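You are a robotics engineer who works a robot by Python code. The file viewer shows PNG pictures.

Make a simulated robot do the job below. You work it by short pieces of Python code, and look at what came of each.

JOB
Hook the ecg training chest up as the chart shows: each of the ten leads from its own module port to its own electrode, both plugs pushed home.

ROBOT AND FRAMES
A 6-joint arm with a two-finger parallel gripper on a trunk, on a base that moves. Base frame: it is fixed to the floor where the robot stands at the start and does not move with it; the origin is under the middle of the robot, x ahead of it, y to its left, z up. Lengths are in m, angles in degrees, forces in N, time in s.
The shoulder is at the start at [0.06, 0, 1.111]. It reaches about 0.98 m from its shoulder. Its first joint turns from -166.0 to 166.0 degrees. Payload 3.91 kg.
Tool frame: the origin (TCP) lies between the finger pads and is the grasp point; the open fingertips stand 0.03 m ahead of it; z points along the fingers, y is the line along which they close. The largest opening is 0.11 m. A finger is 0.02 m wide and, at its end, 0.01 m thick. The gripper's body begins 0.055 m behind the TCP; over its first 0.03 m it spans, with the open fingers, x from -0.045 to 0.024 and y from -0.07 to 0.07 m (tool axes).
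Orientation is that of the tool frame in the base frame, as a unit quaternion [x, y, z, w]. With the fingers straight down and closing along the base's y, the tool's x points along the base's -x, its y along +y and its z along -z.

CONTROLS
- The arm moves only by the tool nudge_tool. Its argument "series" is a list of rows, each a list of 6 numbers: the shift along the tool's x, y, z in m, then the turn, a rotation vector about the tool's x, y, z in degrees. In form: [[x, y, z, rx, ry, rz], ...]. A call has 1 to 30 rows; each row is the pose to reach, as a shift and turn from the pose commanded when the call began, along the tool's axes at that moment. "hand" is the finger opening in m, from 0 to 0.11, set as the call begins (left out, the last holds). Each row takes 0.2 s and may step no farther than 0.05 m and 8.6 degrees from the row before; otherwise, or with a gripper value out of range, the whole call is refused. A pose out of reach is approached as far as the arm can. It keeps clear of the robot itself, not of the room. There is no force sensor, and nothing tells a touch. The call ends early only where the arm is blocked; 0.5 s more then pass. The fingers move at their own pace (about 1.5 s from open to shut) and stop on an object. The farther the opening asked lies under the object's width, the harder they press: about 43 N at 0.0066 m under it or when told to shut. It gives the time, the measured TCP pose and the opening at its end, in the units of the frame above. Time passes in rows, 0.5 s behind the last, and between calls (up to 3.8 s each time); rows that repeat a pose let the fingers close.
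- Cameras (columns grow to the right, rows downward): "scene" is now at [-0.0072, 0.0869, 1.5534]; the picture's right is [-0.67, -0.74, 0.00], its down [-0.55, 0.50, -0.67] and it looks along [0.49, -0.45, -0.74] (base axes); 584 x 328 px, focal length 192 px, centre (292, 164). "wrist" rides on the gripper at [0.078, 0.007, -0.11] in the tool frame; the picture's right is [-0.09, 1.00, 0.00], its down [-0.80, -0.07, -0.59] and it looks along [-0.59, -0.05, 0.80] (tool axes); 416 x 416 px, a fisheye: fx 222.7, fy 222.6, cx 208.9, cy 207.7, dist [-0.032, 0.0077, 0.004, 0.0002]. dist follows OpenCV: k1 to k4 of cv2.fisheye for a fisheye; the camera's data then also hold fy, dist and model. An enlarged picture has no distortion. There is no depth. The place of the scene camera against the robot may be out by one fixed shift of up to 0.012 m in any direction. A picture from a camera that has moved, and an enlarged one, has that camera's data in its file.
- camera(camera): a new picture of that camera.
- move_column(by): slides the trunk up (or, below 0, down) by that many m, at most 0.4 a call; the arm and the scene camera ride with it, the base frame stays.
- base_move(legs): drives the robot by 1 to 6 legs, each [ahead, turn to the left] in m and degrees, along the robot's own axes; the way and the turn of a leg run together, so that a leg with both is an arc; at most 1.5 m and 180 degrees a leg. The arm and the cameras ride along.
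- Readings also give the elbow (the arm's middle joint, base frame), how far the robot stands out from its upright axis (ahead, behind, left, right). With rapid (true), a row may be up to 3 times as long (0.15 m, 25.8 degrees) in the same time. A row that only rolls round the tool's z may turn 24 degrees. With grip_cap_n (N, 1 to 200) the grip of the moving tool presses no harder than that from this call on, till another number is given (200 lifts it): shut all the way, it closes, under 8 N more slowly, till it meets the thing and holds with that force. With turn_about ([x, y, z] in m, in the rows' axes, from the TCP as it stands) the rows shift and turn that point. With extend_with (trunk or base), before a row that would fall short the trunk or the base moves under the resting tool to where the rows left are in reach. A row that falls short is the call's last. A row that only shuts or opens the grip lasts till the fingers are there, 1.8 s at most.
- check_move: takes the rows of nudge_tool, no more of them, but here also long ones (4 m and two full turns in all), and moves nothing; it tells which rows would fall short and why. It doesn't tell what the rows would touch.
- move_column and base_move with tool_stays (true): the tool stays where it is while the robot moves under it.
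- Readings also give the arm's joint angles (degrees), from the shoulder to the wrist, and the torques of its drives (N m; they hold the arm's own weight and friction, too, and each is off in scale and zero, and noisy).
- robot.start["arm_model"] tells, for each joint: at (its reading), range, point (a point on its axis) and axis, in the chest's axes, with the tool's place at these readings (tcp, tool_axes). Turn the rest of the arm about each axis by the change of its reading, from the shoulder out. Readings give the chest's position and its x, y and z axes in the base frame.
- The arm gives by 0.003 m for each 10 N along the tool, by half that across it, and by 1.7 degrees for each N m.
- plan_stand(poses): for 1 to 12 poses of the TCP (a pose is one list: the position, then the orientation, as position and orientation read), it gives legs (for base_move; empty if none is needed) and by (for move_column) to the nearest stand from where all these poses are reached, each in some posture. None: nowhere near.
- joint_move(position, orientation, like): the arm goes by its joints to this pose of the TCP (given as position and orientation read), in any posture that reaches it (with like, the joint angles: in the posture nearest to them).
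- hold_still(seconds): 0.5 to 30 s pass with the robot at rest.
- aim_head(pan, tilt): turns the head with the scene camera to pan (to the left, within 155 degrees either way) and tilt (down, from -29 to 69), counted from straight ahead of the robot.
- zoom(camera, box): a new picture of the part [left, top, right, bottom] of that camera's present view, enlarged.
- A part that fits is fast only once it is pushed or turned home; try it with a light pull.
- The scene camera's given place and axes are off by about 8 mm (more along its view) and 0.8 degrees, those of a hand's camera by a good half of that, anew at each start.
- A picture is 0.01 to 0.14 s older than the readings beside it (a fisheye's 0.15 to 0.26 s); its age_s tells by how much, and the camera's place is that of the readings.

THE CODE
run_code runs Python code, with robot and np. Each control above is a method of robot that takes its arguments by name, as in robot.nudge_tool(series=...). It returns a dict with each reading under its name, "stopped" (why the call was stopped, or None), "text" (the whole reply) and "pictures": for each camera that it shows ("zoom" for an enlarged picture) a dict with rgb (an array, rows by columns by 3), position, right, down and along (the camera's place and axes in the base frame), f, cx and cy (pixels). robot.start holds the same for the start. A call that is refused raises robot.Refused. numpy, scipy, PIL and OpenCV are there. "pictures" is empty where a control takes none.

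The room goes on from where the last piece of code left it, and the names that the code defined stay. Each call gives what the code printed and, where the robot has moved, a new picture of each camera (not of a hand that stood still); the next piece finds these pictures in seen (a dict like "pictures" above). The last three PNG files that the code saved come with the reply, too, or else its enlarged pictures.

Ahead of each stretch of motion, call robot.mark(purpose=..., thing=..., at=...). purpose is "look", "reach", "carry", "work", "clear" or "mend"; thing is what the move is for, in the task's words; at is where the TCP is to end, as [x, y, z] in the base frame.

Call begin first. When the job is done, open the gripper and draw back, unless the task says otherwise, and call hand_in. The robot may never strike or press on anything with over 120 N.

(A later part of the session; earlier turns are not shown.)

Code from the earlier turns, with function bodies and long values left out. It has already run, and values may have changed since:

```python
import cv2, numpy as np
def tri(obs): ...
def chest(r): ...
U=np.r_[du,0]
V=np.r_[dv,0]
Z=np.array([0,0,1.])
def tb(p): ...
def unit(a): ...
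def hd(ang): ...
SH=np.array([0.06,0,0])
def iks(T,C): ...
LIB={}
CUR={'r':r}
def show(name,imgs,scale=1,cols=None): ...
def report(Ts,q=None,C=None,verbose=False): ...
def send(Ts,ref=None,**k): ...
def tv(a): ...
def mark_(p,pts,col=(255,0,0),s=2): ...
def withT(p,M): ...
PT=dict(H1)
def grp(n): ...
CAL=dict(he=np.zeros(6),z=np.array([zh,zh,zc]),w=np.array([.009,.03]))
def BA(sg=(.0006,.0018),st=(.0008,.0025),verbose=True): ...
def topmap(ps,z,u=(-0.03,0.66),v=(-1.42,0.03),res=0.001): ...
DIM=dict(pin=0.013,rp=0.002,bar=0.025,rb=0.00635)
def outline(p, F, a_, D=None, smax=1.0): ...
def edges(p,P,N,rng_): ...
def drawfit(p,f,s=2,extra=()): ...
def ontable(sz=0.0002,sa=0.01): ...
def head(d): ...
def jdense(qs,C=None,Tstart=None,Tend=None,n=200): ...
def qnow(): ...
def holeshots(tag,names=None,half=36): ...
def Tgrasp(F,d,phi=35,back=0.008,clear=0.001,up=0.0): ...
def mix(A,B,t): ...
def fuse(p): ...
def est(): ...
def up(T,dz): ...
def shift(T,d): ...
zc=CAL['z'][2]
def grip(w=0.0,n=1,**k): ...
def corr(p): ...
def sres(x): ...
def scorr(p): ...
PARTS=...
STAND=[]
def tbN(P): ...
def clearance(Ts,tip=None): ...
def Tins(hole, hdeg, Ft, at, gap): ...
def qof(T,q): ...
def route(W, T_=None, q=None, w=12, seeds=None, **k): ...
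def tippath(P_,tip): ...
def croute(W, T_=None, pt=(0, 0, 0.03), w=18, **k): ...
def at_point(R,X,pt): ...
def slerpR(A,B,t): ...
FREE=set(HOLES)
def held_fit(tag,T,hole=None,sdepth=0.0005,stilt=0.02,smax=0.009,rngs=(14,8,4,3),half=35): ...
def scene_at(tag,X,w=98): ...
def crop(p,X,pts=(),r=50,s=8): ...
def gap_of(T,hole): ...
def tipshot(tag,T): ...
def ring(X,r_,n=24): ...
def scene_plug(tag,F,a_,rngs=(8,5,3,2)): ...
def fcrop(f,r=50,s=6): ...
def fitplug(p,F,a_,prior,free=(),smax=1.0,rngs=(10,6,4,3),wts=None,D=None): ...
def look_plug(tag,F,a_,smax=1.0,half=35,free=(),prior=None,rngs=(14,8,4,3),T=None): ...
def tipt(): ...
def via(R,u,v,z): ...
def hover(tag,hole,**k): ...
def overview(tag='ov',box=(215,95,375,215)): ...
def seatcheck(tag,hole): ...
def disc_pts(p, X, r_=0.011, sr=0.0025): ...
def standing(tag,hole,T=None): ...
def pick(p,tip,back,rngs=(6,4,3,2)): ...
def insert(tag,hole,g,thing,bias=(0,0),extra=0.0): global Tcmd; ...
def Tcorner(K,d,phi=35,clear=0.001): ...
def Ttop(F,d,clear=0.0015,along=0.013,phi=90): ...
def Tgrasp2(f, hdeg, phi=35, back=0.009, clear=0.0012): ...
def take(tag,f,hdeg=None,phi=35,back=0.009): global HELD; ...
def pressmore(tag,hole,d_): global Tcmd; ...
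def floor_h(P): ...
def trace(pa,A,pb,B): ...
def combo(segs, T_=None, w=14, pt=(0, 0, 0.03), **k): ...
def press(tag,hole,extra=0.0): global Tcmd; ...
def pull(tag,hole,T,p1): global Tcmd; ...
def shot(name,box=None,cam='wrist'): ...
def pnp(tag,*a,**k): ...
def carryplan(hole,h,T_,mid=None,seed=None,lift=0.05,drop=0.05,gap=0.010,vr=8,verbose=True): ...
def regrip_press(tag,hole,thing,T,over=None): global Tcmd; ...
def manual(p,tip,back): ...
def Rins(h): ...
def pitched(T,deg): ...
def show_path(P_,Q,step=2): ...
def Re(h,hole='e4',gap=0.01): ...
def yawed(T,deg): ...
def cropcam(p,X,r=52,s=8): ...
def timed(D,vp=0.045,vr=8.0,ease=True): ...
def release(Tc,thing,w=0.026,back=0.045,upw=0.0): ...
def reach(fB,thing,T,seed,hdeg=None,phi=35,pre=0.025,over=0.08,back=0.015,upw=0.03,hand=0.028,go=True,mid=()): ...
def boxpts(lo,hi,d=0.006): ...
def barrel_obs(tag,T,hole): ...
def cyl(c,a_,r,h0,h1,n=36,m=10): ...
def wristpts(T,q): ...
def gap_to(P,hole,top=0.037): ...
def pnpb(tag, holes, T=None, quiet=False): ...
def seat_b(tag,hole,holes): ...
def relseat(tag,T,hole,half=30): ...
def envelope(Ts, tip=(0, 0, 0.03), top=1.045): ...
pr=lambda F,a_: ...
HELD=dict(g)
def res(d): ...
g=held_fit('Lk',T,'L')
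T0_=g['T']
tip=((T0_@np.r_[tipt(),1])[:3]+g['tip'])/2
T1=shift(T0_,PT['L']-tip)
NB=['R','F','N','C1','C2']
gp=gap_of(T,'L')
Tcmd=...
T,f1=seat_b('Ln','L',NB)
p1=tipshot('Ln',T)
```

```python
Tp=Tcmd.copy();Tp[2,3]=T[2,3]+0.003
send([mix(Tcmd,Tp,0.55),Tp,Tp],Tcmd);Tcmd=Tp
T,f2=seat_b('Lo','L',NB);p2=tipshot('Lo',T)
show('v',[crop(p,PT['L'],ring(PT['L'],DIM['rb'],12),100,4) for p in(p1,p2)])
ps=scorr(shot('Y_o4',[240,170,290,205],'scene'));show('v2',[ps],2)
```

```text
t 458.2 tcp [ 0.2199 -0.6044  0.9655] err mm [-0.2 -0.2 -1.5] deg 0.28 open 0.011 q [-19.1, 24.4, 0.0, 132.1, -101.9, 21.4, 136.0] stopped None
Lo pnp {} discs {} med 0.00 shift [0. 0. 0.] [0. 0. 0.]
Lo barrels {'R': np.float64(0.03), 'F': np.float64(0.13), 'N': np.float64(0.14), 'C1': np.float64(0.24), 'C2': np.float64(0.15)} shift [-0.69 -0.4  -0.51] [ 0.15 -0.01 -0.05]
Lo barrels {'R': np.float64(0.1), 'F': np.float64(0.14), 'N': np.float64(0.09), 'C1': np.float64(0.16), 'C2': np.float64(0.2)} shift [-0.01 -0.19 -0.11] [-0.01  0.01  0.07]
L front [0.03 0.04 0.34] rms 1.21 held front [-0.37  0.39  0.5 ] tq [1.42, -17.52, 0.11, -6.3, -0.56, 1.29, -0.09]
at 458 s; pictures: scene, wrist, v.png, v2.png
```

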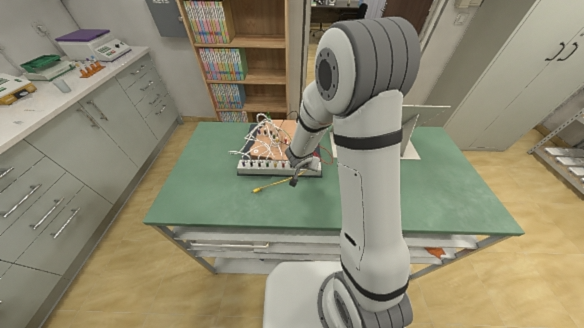

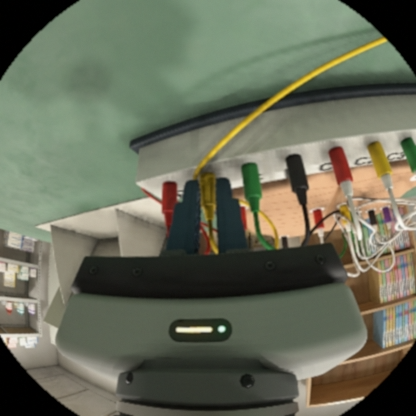

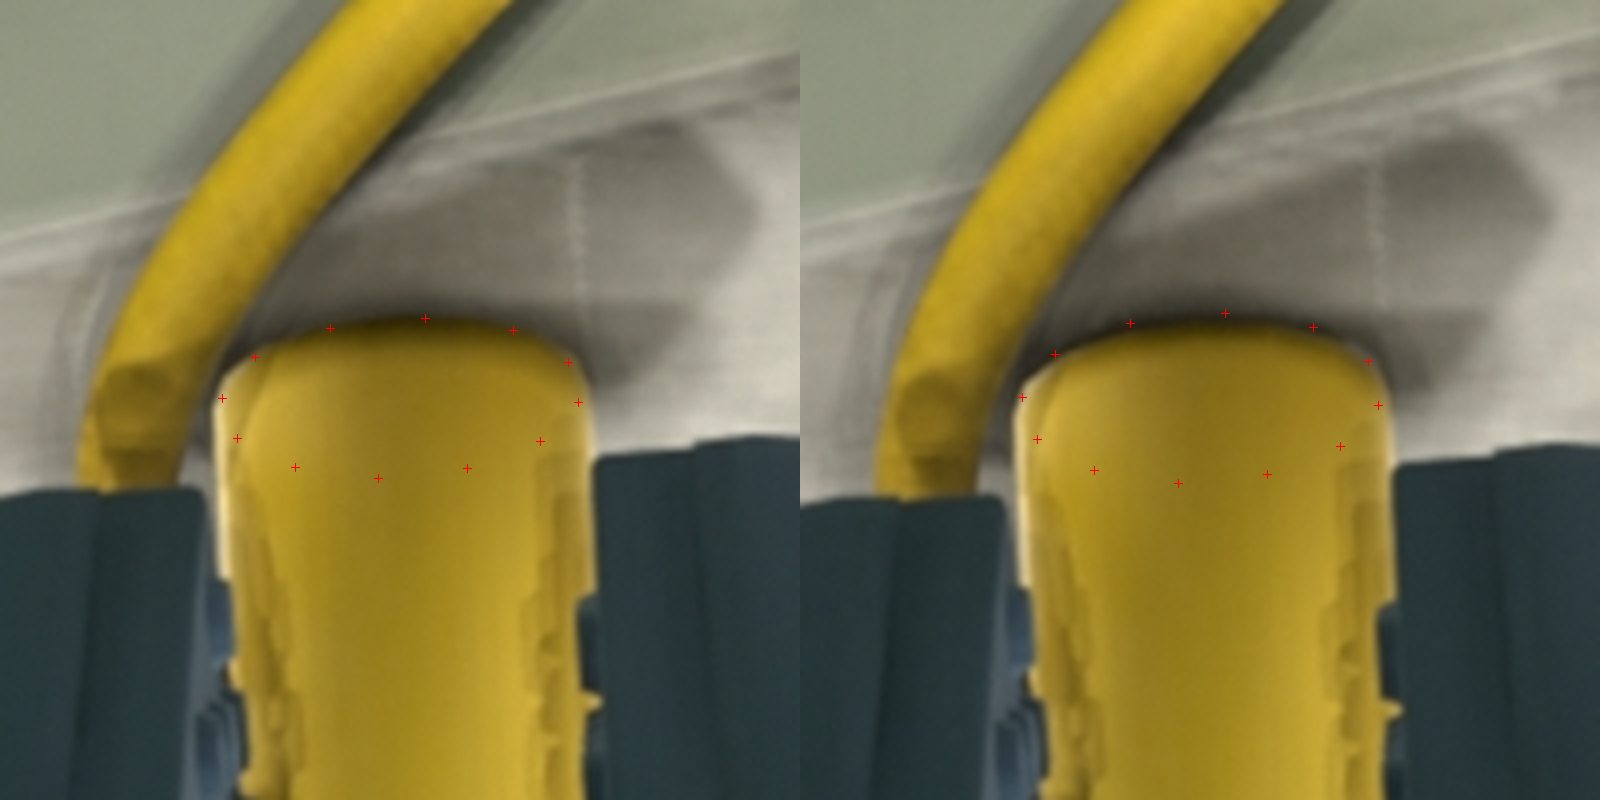

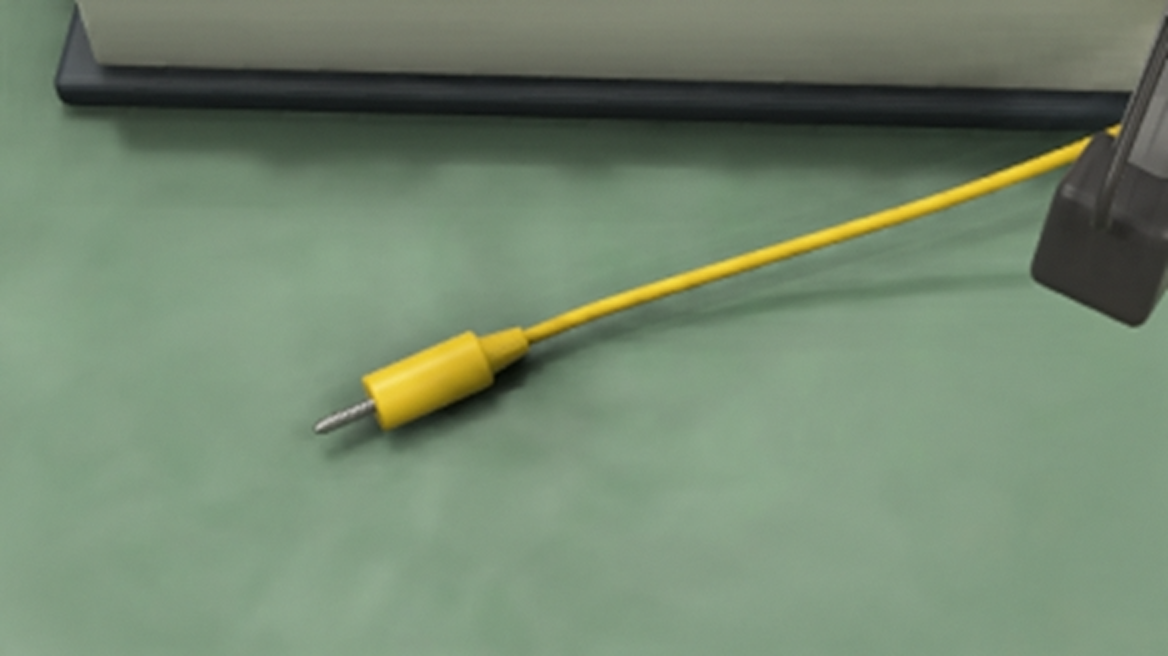

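```python
if 'L' not in STAND:STAND.append('L')
Y1=pick(ps,(315/2,431/2),(484/2,358/2));print(tb(Y1['F']),head(Y1['a']),Y1['rms'])
C=chest(CUR['r'])
for phi in(35,40):
  for hh in [85,88,91,94,97]:
    Tg=Tgrasp2(Y1,hh,phi);L_,d=iks(Tg,C);X=tbN(PARTS['body']@Tg[:3,:3].T+Tg[:3,3]);Xs=tbN(PARTS['shell']@Tg[:3,:3].T+Tg[:3,3]);print(phi,hh,round(d,3),np.round(L_[0]).astype(int).tolist(),'body umax %.4f zmin %.4f'%(X[:,0].max(),X[:,2].min()),'shell umax %.4f zmin %.4f'%(Xs[:,0].max(),Xs[:,2].min()))
show('v',[drawfit(ps,Y1)])
```

```text
[ 0.1367 -0.3891  0.8856] 119.46823486259935 0.39955483428195804
35 85 0.403 [-15, 42, 0, 129, 105, 52, 11] body umax 0.2100 zmin 0.8996 shell umax 0.2080 zmin 0.9307
35 88 0.412 [-15, 43, 0, 127, 101, 52, 13] body umax 0.2128 zmin 0.8996 shell umax 0.2120 zmin 0.9307
35 91 0.421 [-14, 43, 0, 125, 96, 53, 14] body umax 0.2166 zmin 0.8996 shell umax 0.2168 zmin 0.9307
35 94 0.43 [-14, 43, 0, 124, 92, 53, 16] body umax 0.2225 zmin 0.8996 shell umax 0.2232 zmin 0.9307
35 97 0.44 [-14, 44, 0, 122, 88, 54, 17] body umax 0.2281 zmin 0.8996 shell umax 0.2294 zmin 0.9307
40 85 0.404 [-17, 40, 0, 128, 103, 46, 15] body umax 0.2105 zmin 0.9073 shell umax 0.2088 zmin 0.9396
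40 88 0.413 [-16, 40, 0, 127, 99, 47, 17] body umax 0.2131 zmin 0.9073 shell umax 0.2123 zmin 0.9396
40 91 0.421 [-16, 41, 0, 125, 94, 47, 18] body umax 0.2166 zmin 0.9073 shell umax 0.2167 zmin 0.9396
40 94 0.43 [-16, 41, 0, 124, 90, 48, 20] body umax 0.2222 zmin 0.9073 shell umax 0.2228 zmin 0.9396
40 97 0.439 [-15, 42, 0, 122, 86, 49, 21] body umax 0.2277 zmin 0.9073 shell umax 0.2287 zmin 0.9396
at 458 s; pictures: v.png
```

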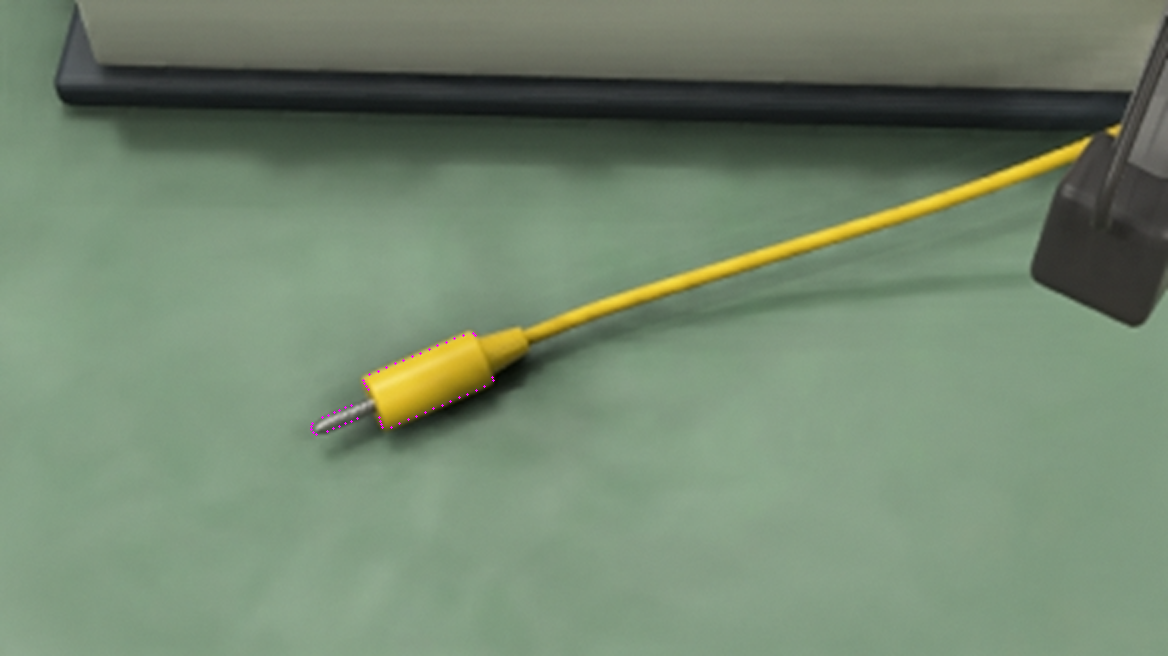

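```python
Y1s=dict(F=Y1['F']-0.003*U,a=Y1['a'])
Tr=shift(Tcmd,-0.04*Tcmd[:3,2])
P_,Q=reach(Y1s,'yellow lead L, free plug',Tr,[-14,43,0,125,96,53,14],hdeg=91,go=False,back=0.01,upw=0.035)
for T1,q in list(zip(P_,Q))[::2]:print(tb(T1[:3,3]),np.round([T1[:3,2]@k for k in(U,V,Z)],2),'cam',tb((T1@CAL['H'])[:3,3]),np.round(q).astype(int))
cl=clearance(P_,[0,0,0.03]);assert min(v[0] for v in cl.values())>10,cl
Tr=release(Tcmd,'yellow lead L, plug in module port L',w=0.02,back=0.04)
P_,Q=reach(Y1s,'yellow lead L, free plug',Tr,[-14,43,0,125,96,53,14],hdeg=91,back=0.01,upw=0.035,hand=0.038)
T=pnpb('Y1p',['C1','C2','C3','C4','C5','C6'])
f=look_plug('Y1p',Y1['F'],Y1['a'],T=T,rngs=(30,20,14,8,4,3));show('v',[drawfit(f['p'],f)])
ps=scorr(shot('Y_o5',[228,105,338,200],'scene'));show('v2',[ps],2)
```

```text
20 rows; lim ok True ikerr 0.0000 maxstep [ 2 10  0  4 25  6 20] end [-14  39   0 127  94  53  17]
{'body': (36, 19), 'shell': (67, 19), 'cam': (166, 0), 'wrist': (84, 19), 'tip': (33, 19)}
[ 0.1958 -0.5963  1.0212] [ 0.54 -0.18 -0.82] cam [ 0.0686 -0.5463  1.0648] [-21  15   0 134 -81  22 116]
[ 0.1892 -0.5667  1.042 ] [ 0.37 -0.23 -0.9 ] cam [ 0.0826 -0.4952  1.106 ] [-25  15   0 125 -43  33  91]
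[ 0.1862 -0.5399  1.0404] [ 0.16 -0.21 -0.96] cam [ 0.1073 -0.4566  1.1265] [-26  19   0 117 -22  43  83]
[ 0.1831 -0.5163  1.0379] [-0.03 -0.11 -0.99] cam [ 0.1347 -0.4337  1.1448] [-24  22   0 111  -6  51  78]
[ 0.1788 -0.4954  1.0342] [-0.18  0.07 -0.98] cam [ 0.1595 -0.4261  1.1584] [-21  25   0 107   9  56  74]
[ 0.1726 -0.4763  1.0292] [-0.26  0.29 -0.92] cam [ 0.1762 -0.4309  1.1653] [-18  26   0 108  25  57  68]
[ 0.1639 -0.4579  1.0231] [-0.25  0.51 -0.82] cam [ 0.1805 -0.4433  1.1649] [-15  27   0 113  43  55  60]
[ 0.1529 -0.4393  1.0162] [-0.15  0.7  -0.7 ] cam [ 0.1702 -0.457   1.1575] [-14  27   0 120  64  53  46]
[ 0.142  -0.4226  0.9764] [-0.02  0.82 -0.57] cam [ 0.1509 -0.4651  1.1132] [-14  32   0 127  90  52  25]
[ 0.142  -0.4225  0.9312] [-0.01  0.82 -0.57] cam [ 0.1507 -0.4651  1.0679] [-14  39   0 127  94  53  18]
t 459.9 tcp [ 0.1971 -0.5952  1.0005] err mm [-1.4  2.   0.6] deg 0.24 open 0.02 q [-21.8, 17.8, 0.0, 134.6, -90.3, 22.3, 126.0] stopped None
20 rows; lim ok True ikerr 0.0000 maxstep [ 2  5  0  4 25  6 19] end [-14  39   0 127  94  53  17]
{'body': (36, 19), 'shell': (67, 19), 'cam': (166, 0), 'wrist': (84, 19), 'tip': (33, 19)}
t 464.1 tcp [ 0.1419 -0.4198  0.9304] err mm [-0.1  2.7  0.5] deg 0.27 open 0.038 q [-14.7, 39.0, 0.0, 126.8, 94.9, 52.4, 17.0] stopped None
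Y1p pnp {'eL': 0.2} discs {'eL': 29} med 0.14 shift [ 0.6  1.5 -1. ] [-0.05  0.01 -0.02]
Y1p barrels {'C1': np.float64(0.14), 'C2': np.float64(1.21), 'C3': np.float64(1.05), 'C4': np.float64(0.23), 'C5': np.float64(0.67), 'C6': np.float64(0.58)} shift [-1.6  -0.5   0.72] [ 0.55 -0.04 -0.57]
Y1p barrels {'C1': np.float64(8.4), 'C2': np.float64(2.8), 'C3': np.float64(0.01), 'C4': np.float64(0.11), 'C5': np.float64(0.14), 'C6': np.float64(0.03)} shift [ 0.74 -0.26  0.06] [-0.26  0.04  0.59]
Y1p F [ 0.1367 -0.3893  0.8856] head 119.3 az -0.000 rms 1.61 {'t': 1.99, 'f': -0.03, 'b': -1.61, 'r': -0.94, 'p': 1.65} {} in tool [-20.0858  -5.894   52.4687] [ 0.505  -0.4713  0.7231] corner 28.4
at 464 s; pictures: scene, wrist, v.png, v2.png
```

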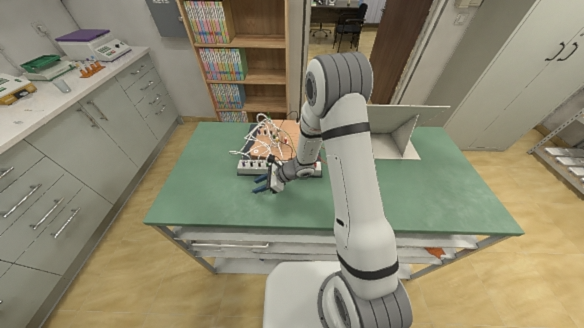

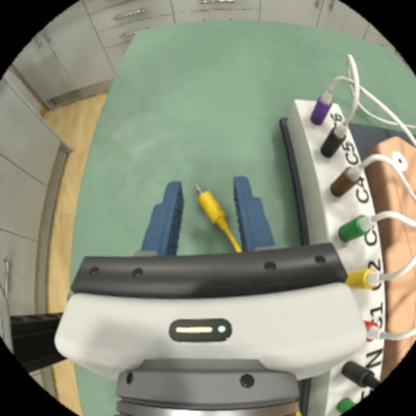

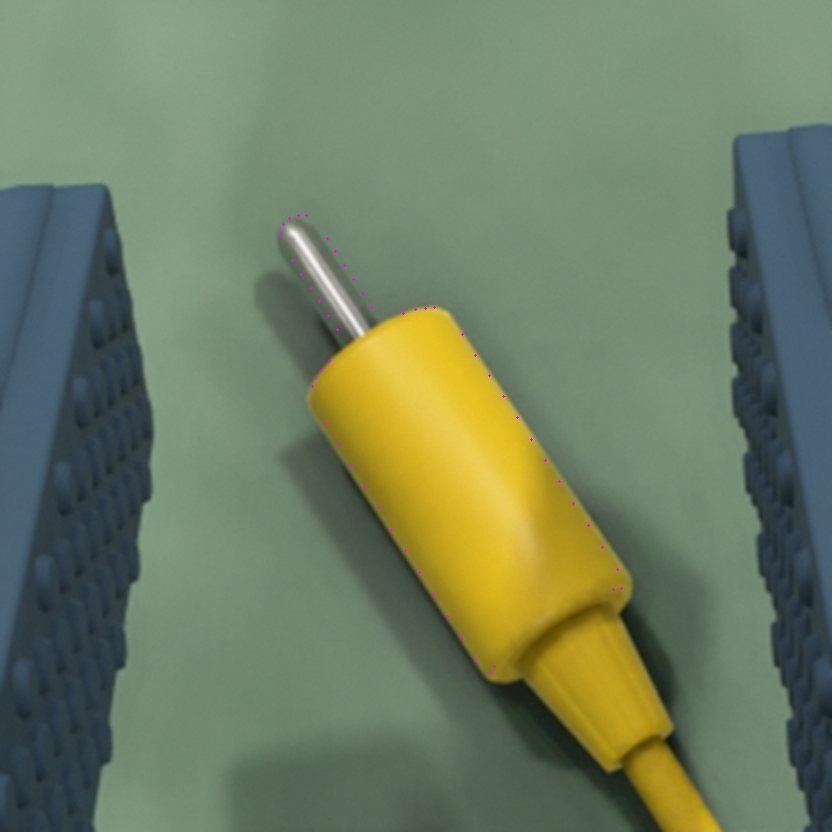

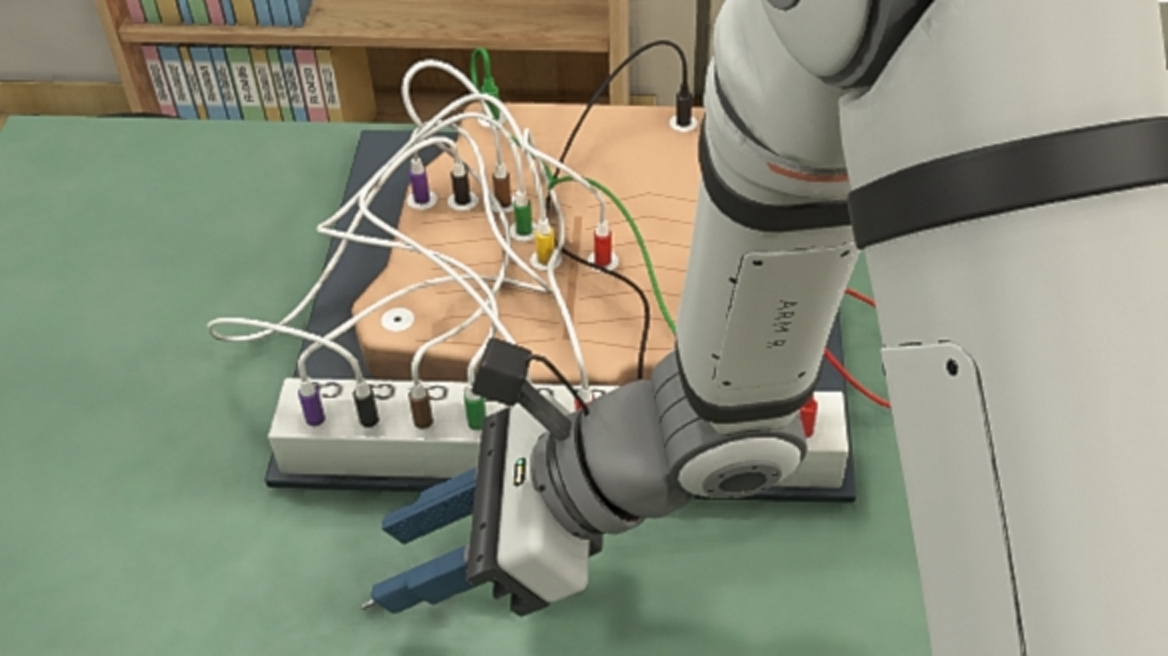

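```python
T=pnpb('Y1q',['C3','C4','C5','C6']);print(tb(T[:3,3]))
f=look_plug('Y1q',Y1['F'],Y1['a'],T=T,rngs=(14,8,4,3))
pr=lambda F,a_:np.array([(F[2]-zc)/0.0001,a_[2]/0.2])
f2=fitplug(f['p'],f['F'],f['a'],pr,rngs=(8,4,3),wts=dict(b=1,p=.3,f=1,r=1,t=.5));print(tb(f2['F']),head(f2['a']),'az',f2['a'][2],f2['rms'],f2['res'])
show('v',[drawfit(f['p'],f2)])
pw=withT(shot('Y1q_w',[300,60,416,290]),T@CAL['H']);show('v2',[pw],2)
```

```text
Y1q pnp {'eL': 0.2} discs {'eL': 30} med 0.12 shift [ 0.7  1.4 -1. ] [-0.05  0.01 -0.02]
Y1q barrels {'C3': np.float64(0.08), 'C4': np.float64(0.36), 'C5': np.float64(0.66), 'C6': np.float64(0.11)} shift [-0.81 -0.11  1.2 ] [-0.01  0.01  0.06]
Y1q barrels {'C3': np.float64(0.07), 'C4': np.float64(0.36), 'C5': np.float64(0.7), 'C6': np.float64(0.13)} shift [-0.02  0.03  0.1 ] [-0.03  0.01  0.01]
[ 0.1432 -0.4209  0.9324]
Y1q F [ 0.1369 -0.3896  0.8856] head 119.3 az -0.000 rms 1.67 {'t': 2.03, 'f': -0.01, 'b': -1.68, 'r': -1.14, 'p': 1.71} {} in tool [-20.1727  -5.9172  52.646 ] [ 0.5095 -0.4713  0.7199] corner 28.7
[ 0.1372 -0.3905  0.8856] 118.38673233028622 az -0.23898816876121873 0.9993779464551573 {'t': -1.84, 'f': -0.22, 'b': -1.01, 'r': -1.91, 'p': 0.01}
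at 464 s; pictures: v.png, v2.png
```

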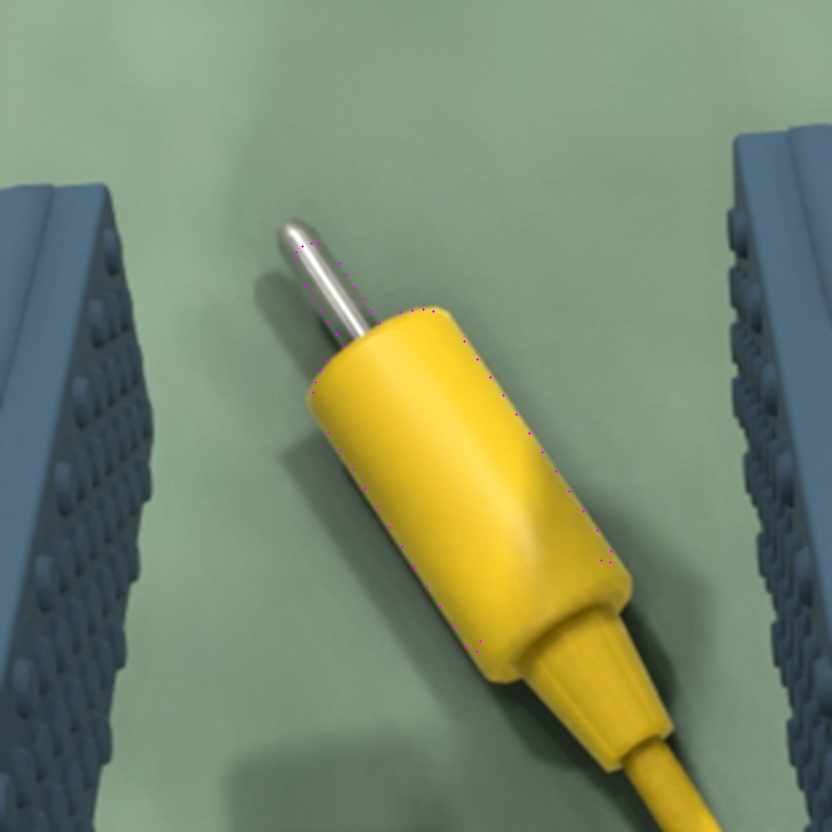

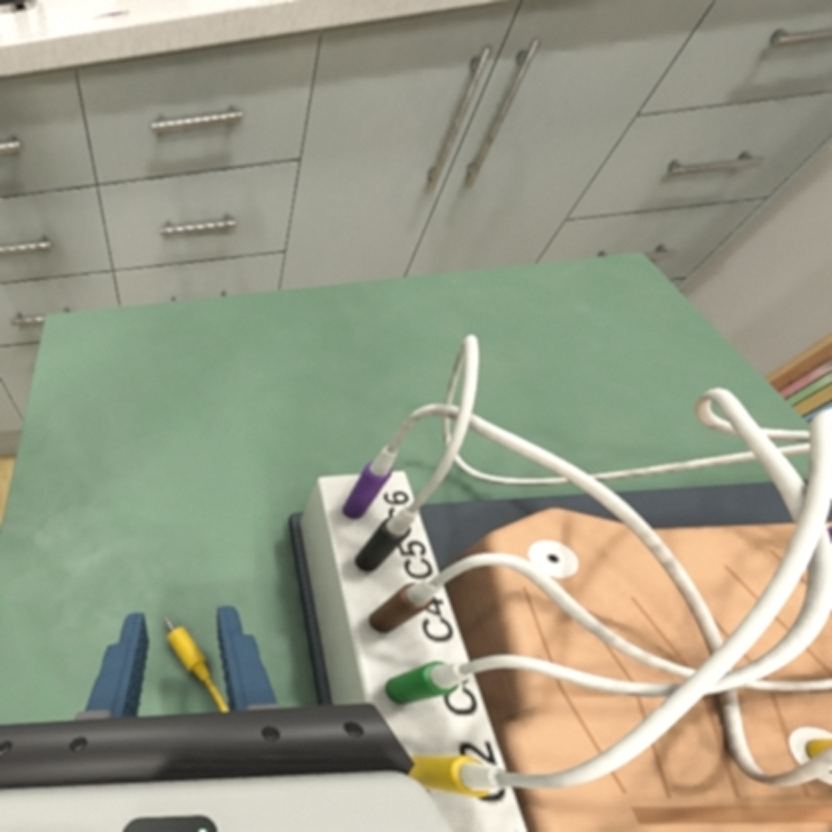

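```python
p4=scorr(LIB['Y_o4']) if 'r' in LIB['Y_o4'] else None
a1=tri([(p4,316/2,430/2),(f['p'],285/2,224/2)]);a2=tri([(p4,526/2,338/2),(f['p'],645/2,750/2)])
print(tb(a1[0]),a1[1],tb(a2[0]),a2[1],np.linalg.norm(a1[0]-a2[0]),'tilt',np.degrees(np.arcsin(unit(a1[0]-a2[0])[2])))
h2=lambda L:[(x/2,y/2) for x,y in L]
print('C6');X6=trace(pw,h2([(440,410),(480,422),(530,450),(580,478),(630,515),(670,565),(705,620),(725,680)]),ps,h2([(305,380),(306,358),(325,340),(355,318),(390,298),(430,285),(470,281),(510,285),(548,288)]))
print('C5');X5=trace(pw,h2([(430,485),(455,445),(470,390),(470,340)]),ps,h2([(362,385),(355,358),(330,343),(290,330),(240,321),(212,324)]))
print('C5b');X5b=trace(pw,h2([(450,440),(480,475),(540,481),(620,474),(700,463),(780,450)]),ps,h2([(212,330),(240,337),(280,325),(315,290),(345,240),(370,195),(400,155)]))
print('C4');X4=trace(pw,h2([(450,572),(490,558),(540,575),(590,620),(650,662)]),ps,h2([(418,385),(420,352),(445,335),(475,318),(497,285),(507,250)]))
print('C2');X2=trace(pw,h2([(560,775),(640,735),(720,660),(790,570),(820,480),(825,420)]),ps,h2([(510,340),(490,312),(455,280),(410,245),(372,215),(362,195),(375,170),(410,135)]))
print('C3');X3=trace(pw,h2([(520,665),(620,688),(720,685),(800,640),(825,560),(790,480),(750,425),(715,395)]),ps,h2([(488,340),(497,315),(485,290),(455,265),(410,247),(360,238),(322,230),(335,213),(370,180)]))
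```

```text
[ 0.1296 -0.378   0.886 ] [0.0, 0.0] [ 0.1554 -0.4208  0.8849] [0.0, 0.0] 0.04997839945198632 tilt 1.199339224671898
C6
(220.0, 205.0) [ 0.2444 -0.3469  0.0586] 0.0
(240.0, 211.0) [ 0.2564 -0.3542  0.0584] 0.0001
(265.0, 225.0) [ 0.2757 -0.3626  0.0525] 0.0
(290.0, 239.0) [ 0.2917 -0.374   0.0492] 0.0001
(315.0, 257.5) [ 0.3098 -0.3865  0.0431] 0.0002
(335.0, 282.5) [ 0.3311 -0.4017  0.0318] 0.0001
(352.5, 310.0) [ 0.343  -0.4216  0.0244] 0.0002
(362.5, 340.0) [ 0.3506 -0.4432  0.0161] 0.0002
C5
(215.0, 242.5) [ 0.2398 -0.3725  0.0498] 0.0001
(227.5, 222.5) [ 0.2429 -0.3661  0.06  ] 0.0
(235.0, 195.0) [ 0.2518 -0.3449  0.0633] 0.0
(235.0, 170.0) [ 0.2449 -0.3385  0.0746] 0.0
C5b
(225.0, 220.0) [ 0.3307 -0.2668 -0.0196] 0.0009
(240.0, 237.5) [ 0.3636 -0.2774 -0.0417] 0.0001
(270.0, 240.5) [ 0.3769 -0.3041 -0.0239] 0.0003
(310.0, 237.0) [ 0.3934 -0.3221 -0.0042] 0.0
(350.0, 231.5) [ 0.4053 -0.3345  0.0121] 0.0001
(390.0, 225.0) [ 0.4127 -0.3442  0.0259] 0.0002
C4
(225.0, 286.0) [ 0.235  -0.4099  0.0504] 0.0001
(245.0, 279.0) [ 0.2399 -0.4109  0.059 ] 0.0
(270.0, 287.5) [ 0.2529 -0.4171  0.058 ] 0.0001
(295.0, 310.0) [ 0.2823 -0.4256  0.0408] 0.0
(325.0, 331.0) [ 0.3206 -0.4363  0.0214] 0.0001
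C2
(280.0, 387.5) [ 0.2195 -0.4685  0.0852] 0.0074
(320.0, 367.5) [ 0.2553 -0.4628  0.0603] 0.0002
(360.0, 330.0) [ 0.2834 -0.4451  0.0597] 0.0001
(395.0, 285.0) [ 0.3027 -0.4238  0.0655] 0.0001
(410.0, 240.0) [ 0.3377 -0.3924  0.0609] 0.0
(412.5, 210.0) [ 0.3752 -0.3603  0.0528] 0.001
C3
(260.0, 332.5) [ 0.2366 -0.4488  0.0683] 0.0077
(310.0, 344.0) [ 0.3044 -0.4458  0.0226] 0.0
(360.0, 342.5) [ 0.2115 -0.4578  0.1037] 0.0001
(400.0, 320.0) [ 0.2968 -0.442   0.0638] 0.0001
(412.5, 280.0) [ 0.3212 -0.4193  0.0612] 0.0
(395.0, 240.0) [ 0.3437 -0.3863  0.0547] 0.0001
(375.0, 212.5) [ 0.3548 -0.3571  0.0508] 0.0001
(357.5, 197.5) [ 0.373  -0.328   0.0413] 0.0001
at 464 s; pictures: none, as the robot has not moved
```

```python
fs=dict(f);fs['F']=f['F']-0.0025*U
Tg=Tgrasp2(fs,91,35,0.0065);X=tbN(PARTS['body']@Tg[:3,:3].T+Tg[:3,3]);print('body umax',X[:,0].max())
g=take('Y1t',fs,hdeg=91,back=0.0065);show('v',[drawfit(g['p'],g)])
sp=scene_at('Y1u',g['F']-0.015*g['a']);show('v2',[mark_(sp,[g['F'],g['F']+DIM['pin']*g['a']],s=2)])
```

```text
body umax 0.21546193135637318
t 465.4 tcp [ 0.1426 -0.4267  0.9058] err mm [-1.2 -1.6  0.9] deg 0.32 open 0.038 q [-13.8, 42.8, 0.0, 126.2, 96.5, 53.0, 13.5] stopped None
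t 466.2 open 0.0116 tcp [ 0.1431 -0.4276  0.9062] None
Y1t pnp {} discs {} med 0.00 shift [0. 0. 0.] [0. 0. 0.]
Y1t F [ 0.1425 -0.3841  0.8856] head 90.9 az 0.000 rms 0.89 {'p': 1.9, 'f': -0.11, 'b': -1.72, 't': 1.53} {} in tool [ 8.2992 -0.9237 46.8377] [ 0.5667 -0.0008  0.8239] corner 1.7
at 466 s; pictures: scene, wrist, v.png, v2.png
```

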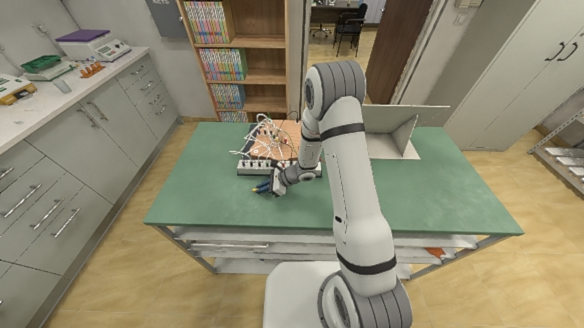

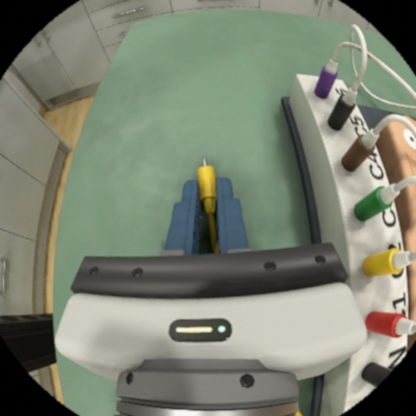

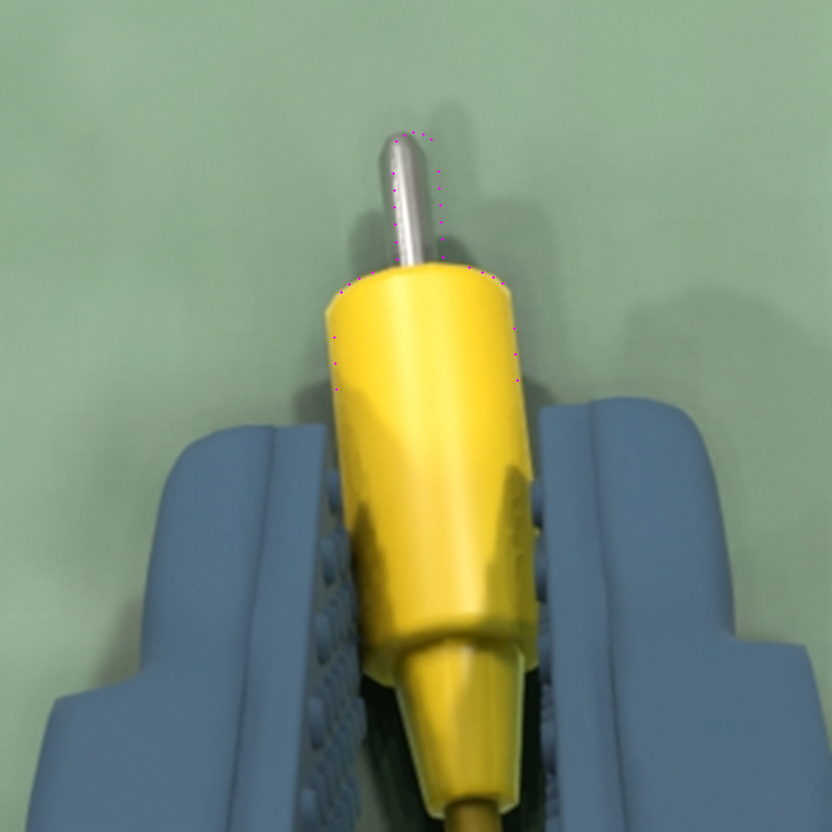

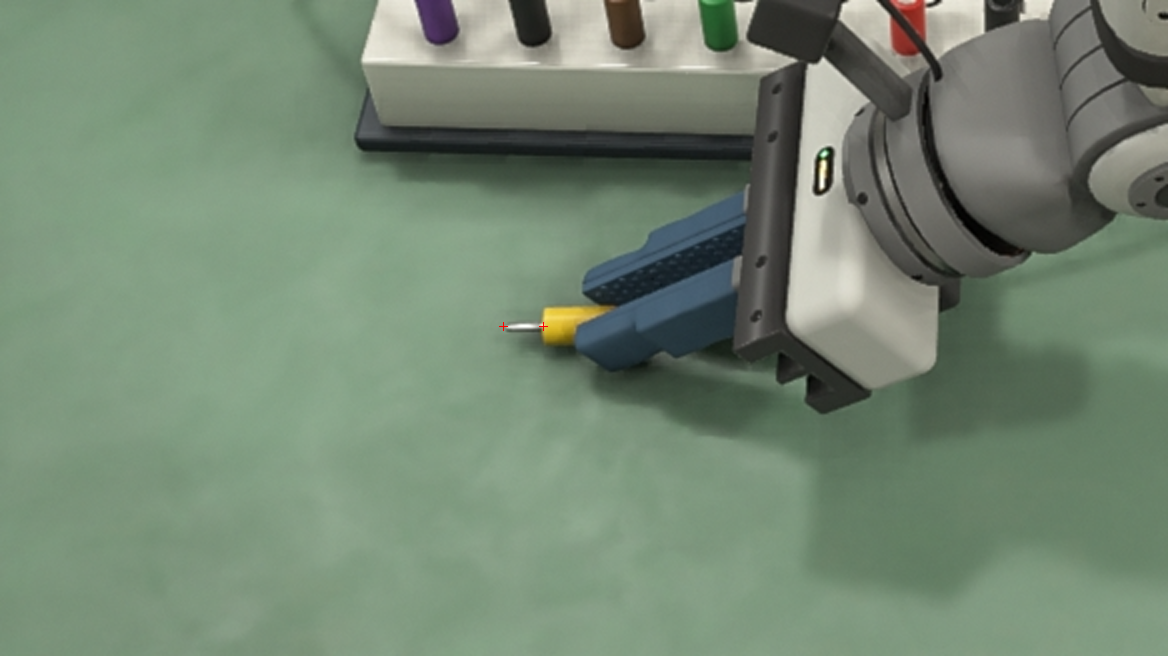

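```python
T=g['T'];T1=shift(T,0.007*hd(91))
robot.mark(purpose='mend',thing='yellow lead L, free plug (grip too short)',at=T1[:3,3].tolist())
send([T,T,mix(T,T1,0.6),T1],T,hand=0.016);grip(0.0)
T=pnpb('Y1v',['C3','C4','C5','C6'])
pr=lambda F,a_:np.array([(F[2]-zc)/0.00005,a_[2]/0.002,a_@T[:3,1]/0.02])
g=look_plug('Y1v',g['F'],hd(91),smax=0.008,prior=pr,T=T,rngs=(30,20,12,8,4,3));show('v',[drawfit(g['p'],g)])
sp=scene_at('Y1x',g['F']-0.015*g['a']);show('v2',[mark_(sp,[g['F'],g['F']+DIM['pin']*g['a']],s=2)])
```

```text
t 467.6 tcp [ 0.142  -0.4212  0.9059] err mm [-1.9 -0.9  0.6] deg 0.44 open 0.0157 q [-14.7, 42.8, 0.0, 125.9, 97.2, 52.7, 13.7] stopped None
t 468.2 open 0.0112 tcp [ 0.1426 -0.4188  0.9049] None
Y1v pnp {} discs {} med 0.00 shift [0. 0. 0.] [0. 0. 0.]
Y1v barrels {'C3': np.float64(0.02), 'C4': np.float64(0.17), 'C5': np.float64(0.69), 'C6': np.float64(0.09)} shift [-0.46 -0.23  0.6 ] [ 0.04 -0.01 -0.05]
Y1v barrels {'C3': np.float64(0.02), 'C4': np.float64(0.11), 'C5': np.float64(0.7), 'C6': np.float64(0.14)} shift [-0.06  0.02  0.13] [-0.01  0.   -0.02]
Y1v F [ 0.1417 -0.3758  0.8856] head 91.0 az -0.000 rms 0.79 {'p': -0.1, 'f': -0.01, 'b': -1.42, 't': 0.89} {} in tool [ 8.0911 -0.2994 47.4793] [ 0.5697 -0.0008  0.8218] corner 2.4
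at 468 s; pictures: scene, wrist, v.png, v2.png
```

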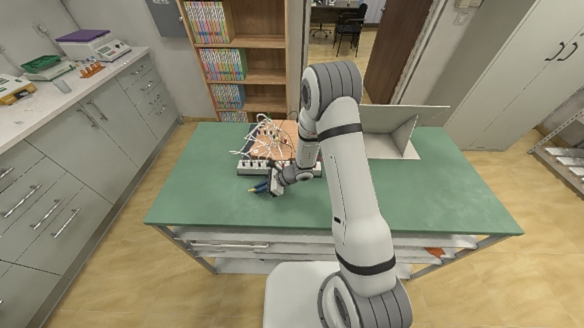

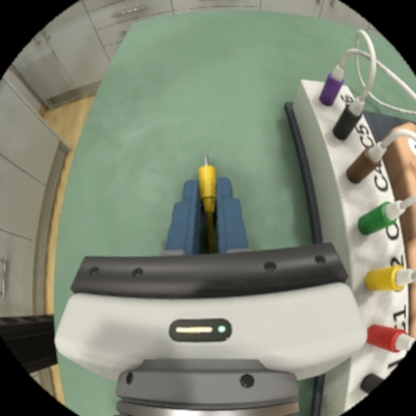

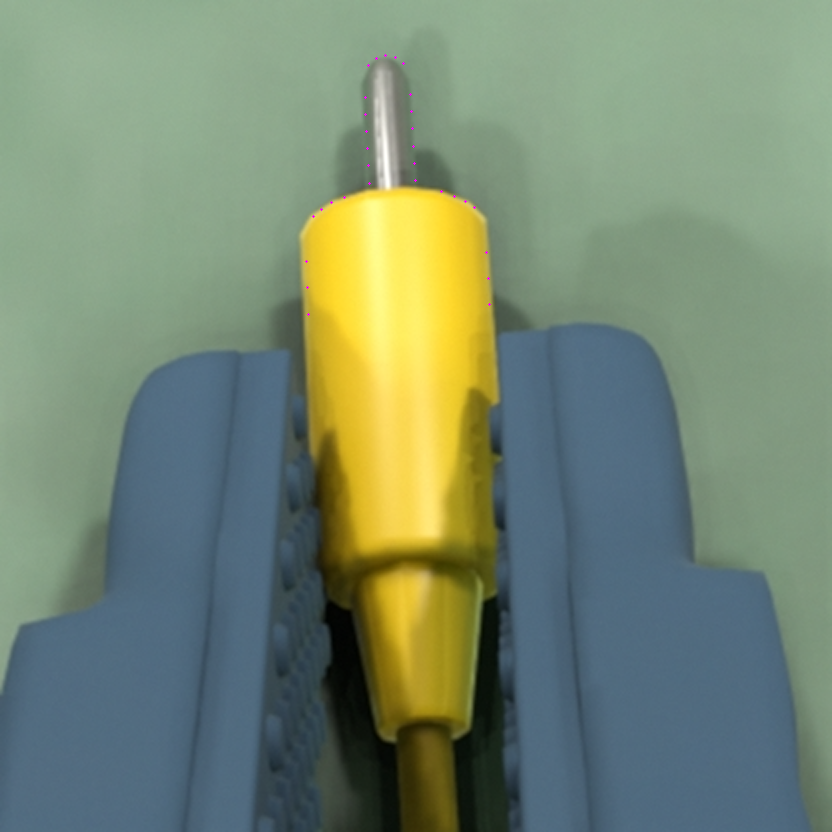

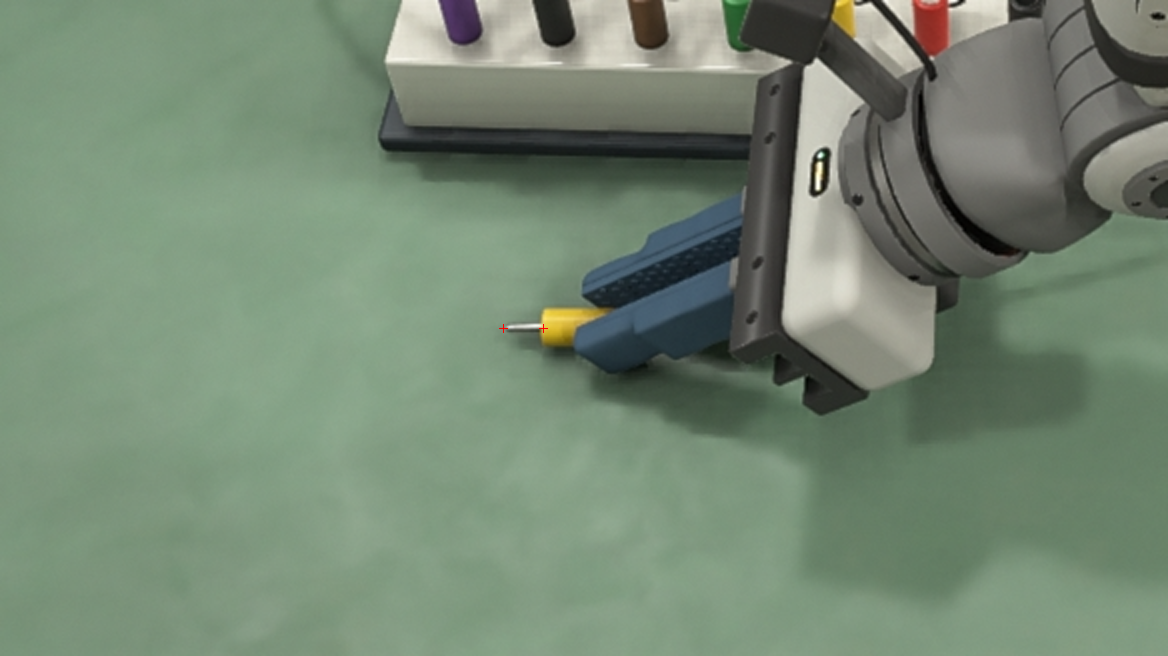

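```python
HELD=dict(g);HELD['at']=unit(g['at']*[1,0,1]);HELD['Ft']=g['Ft']+np.array([0.0002,0,-0.0003])
T_=g['T'];C=chest(CUR['r'])
for h in(-50,-60,-70,-80):
    T1=Re(h,'eL',-DIM['pin']);L_,d=iks(T1,C);print(h,round(d,3),[np.round(q).astype(int).tolist() for q in L_],'cam',tb((T1@CAL['H'])[:3,3]),{k:v[0] for k,v in clearance([T1]).items()})
for w in [(0.20,-0.64,1.19),(0.31,-0.58,1.23),(0.325,-0.39,1.10)]:
    for h in(-40,-65):
        L_,d=iks(via(Re(h,'eL'),*w),C);print(w,h,round(d,3),[np.round(q).astype(int).tolist() for q in L_ if q[5]>0])
```

```text
-50 0.654 [[-40, 51, 0, 76, -41, 61, 114], [-40, 51, 0, 76, 139, -61, -66]] cam [ 0.2371 -0.2518  1.0138] {'body': 38, 'shell': 60, 'cam': 115, 'wrist': 114}
-60 0.678 [[-40, 55, 0, 69, -37, 69, 119], [-39, 55, 0, 69, 143, -69, -61]] cam [ 0.2603 -0.2373  1.0138] {'body': 38, 'shell': 64, 'cam': 115, 'wrist': 117}
-70 0.7 [[-39, 58, 0, 61, -33, 76, 123], [-39, 58, 0, 61, 147, -76, -57]] cam [ 0.2857 -0.2271  1.0138] {'body': 38, 'shell': 70, 'cam': 115, 'wrist': 153}
-80 0.722 [[-38, 62, 0, 53, -30, 84, 128], [-38, 62, 0, 53, 150, -84, -52]] cam [ 0.3124 -0.2215  1.0138] {'body': 51, 'shell': 86, 'cam': 115, 'wrist': 153}
(0.2, -0.64, 1.19) -40 0.475 [[-22, -3, 0, 116, -38, 56, 82]]
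(0.2, -0.64, 1.19) -65 0.522 [[-24, 5, 0, 107, -37, 72, 103]]
(0.31, -0.58, 1.23) -40 0.6 [[-23, 14, 0, 90, -35, 65, 77]]
(0.31, -0.58, 1.23) -65 0.649 [[-25, 22, 0, 77, -35, 83, 96]]
(0.325, -0.39, 1.1) -40 0.648 [[-39, 35, 0, 77, -38, 67, 96]]
(0.325, -0.39, 1.1) -65 0.705 [[-39, 45, 0, 60, -33, 86, 111]]
at 468 s; pictures: none, as the robot has not moved
```

```python
T_=g['T'];Th=Re(-62,'eL',0.011);W0=up(shift(T_,tv([-0.008,-0.03,0])),0.09)
W1=via(Re(-50,'eL'),0.195,-0.635,1.18);W2=via(Re(-55,'eL'),0.305,-0.575,1.21);W3=via(Th,0.322,-0.365,1.075)
P_,T_=combo([('c',[W0]),('j',W1,np.array([-23,0,0,112,-38,62,90.])),('c',[W2,W3])],T_,w=24);Q=report(P_);show_path(P_,Q,2);print(clearance(P_,tipt()));print(envelope(P_,tipt()))
```

```text
26 rows; lim ok True ikerr 0.0000 maxstep [ 3  7  0 10 13  4 10] end [-41  47   0  60 -34  84 111]
0 [ 0.1399 -0.3829  0.9067] [-0.02  1.   -0.  ] [-14  40   0 127  95  53  16]
2 [ 0.1357 -0.4173  0.9851] [-0.11  0.99 -0.04] [-10  28   0 126  76  55  32]
4 [ 0.1407 -0.453   1.0203] [-0.33  0.93 -0.18] [ -8  25   0 117  52  62  46]
6 [ 0.1474 -0.4882  1.0511] [-0.48  0.8  -0.36] [ -9  22   0 109  33  69  55]
8 [ 0.1556 -0.5228  1.0803] [-0.53  0.63 -0.57] [-12  18   0 104  17  72  62]
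10 [ 0.1654 -0.556   1.1083] [-0.48  0.44 -0.76] [-16  14   0 103   3  72  68]
12 [ 0.1762 -0.5875  1.1356] [-0.34  0.26 -0.9 ] [-19   9   0 105 -12  69  75]
14 [ 0.1876 -0.617   1.1627] [-0.14  0.09 -0.99] [-23   4   0 110 -28  65  85]
16 [ 0.2448 -0.6078  1.1936] [-0.  0. -1.] [-25   9   0 102 -37  67  93]
18 [ 0.3048 -0.5517  1.1936] [ 0. -0. -1.] [-28  21   0  85 -36  74  95]
20 [ 0.3129 -0.478   1.1477] [ 0.  0. -1.] [-33  30   0  78 -36  77 103]
22 [ 0.3188 -0.4046  1.1005] [-0. -0. -1.] [-38  40   0  68 -35  81 109]
24 [ 0.3219 -0.3661  1.0757] [ 0. -0. -1.] [-41  47   0  60 -34  84 111]
25 [ 0.322 -0.365  1.075] [-0.  0. -1.] [-41  47   0  60 -34  84 111]
{'body': (33, 0), 'shell': (64, 0), 'cam': (168, 0), 'wrist': (80, 0), 'tip': (27, 0)}
[None, None, None, -16, 8, 32, 56, 81, 105, 128, 150, 170, 184, 199, 217, 224, 224, 143, 135, 112, 89, 65, 42, 24, 17, 16]
at 468 s; pictures: none, as the robot has not moved
```

```python
robot.mark(purpose='carry',thing='yellow lead L, free plug to electrode L',at=Th[:3,3].tolist())
send(P_,T_)
T=pnp('eLw',add=False);g=held_fit('eLw',T,'eL',rngs=(20,14,8,4,3))
pw=withT(shot('eLw_w',[110,0,310,200]),T@CAL['H']);show('v',[drawfit(g['p'],g),cv2.resize(pw['rgb'],None,fx=2,fy=2,interpolation=cv2.INTER_CUBIC)])
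ps=scorr(shot('Y_o6',[225,95,345,185],'scene'));show('v2',[ps],2)
```

```text
t 473.7 tcp [ 0.3135 -0.344   1.1134] err mm [ 0.7  3.1 -5.1] deg 0.54 open 0.0112 q [-40.8, 47.6, 0.0, 59.3, -34.0, 84.4, 110.9] stopped None
eLw pnp {'eL': 0.2} discs {'eL': 36} med 0.33 shift [ 0.6 -0.   0.8] [ 0.    0.03 -0.  ]
eLw in tool [ 8.4907 -0.1853 46.9329] [ 0.5726 -0.0012  0.8199] was [ 8.2911 -0.2994 47.1793] rms 0.23 {'p': -0.21, 'f': 0.06, 'b': -0.74, 't': -0.11}
   tip - hole mm (u,v,z) [ -7.35  15.53 129.  ] lean deg (u,v) [-0.2 -0.3]
at 474 s; pictures: scene, wrist, v.png, v2.png
```

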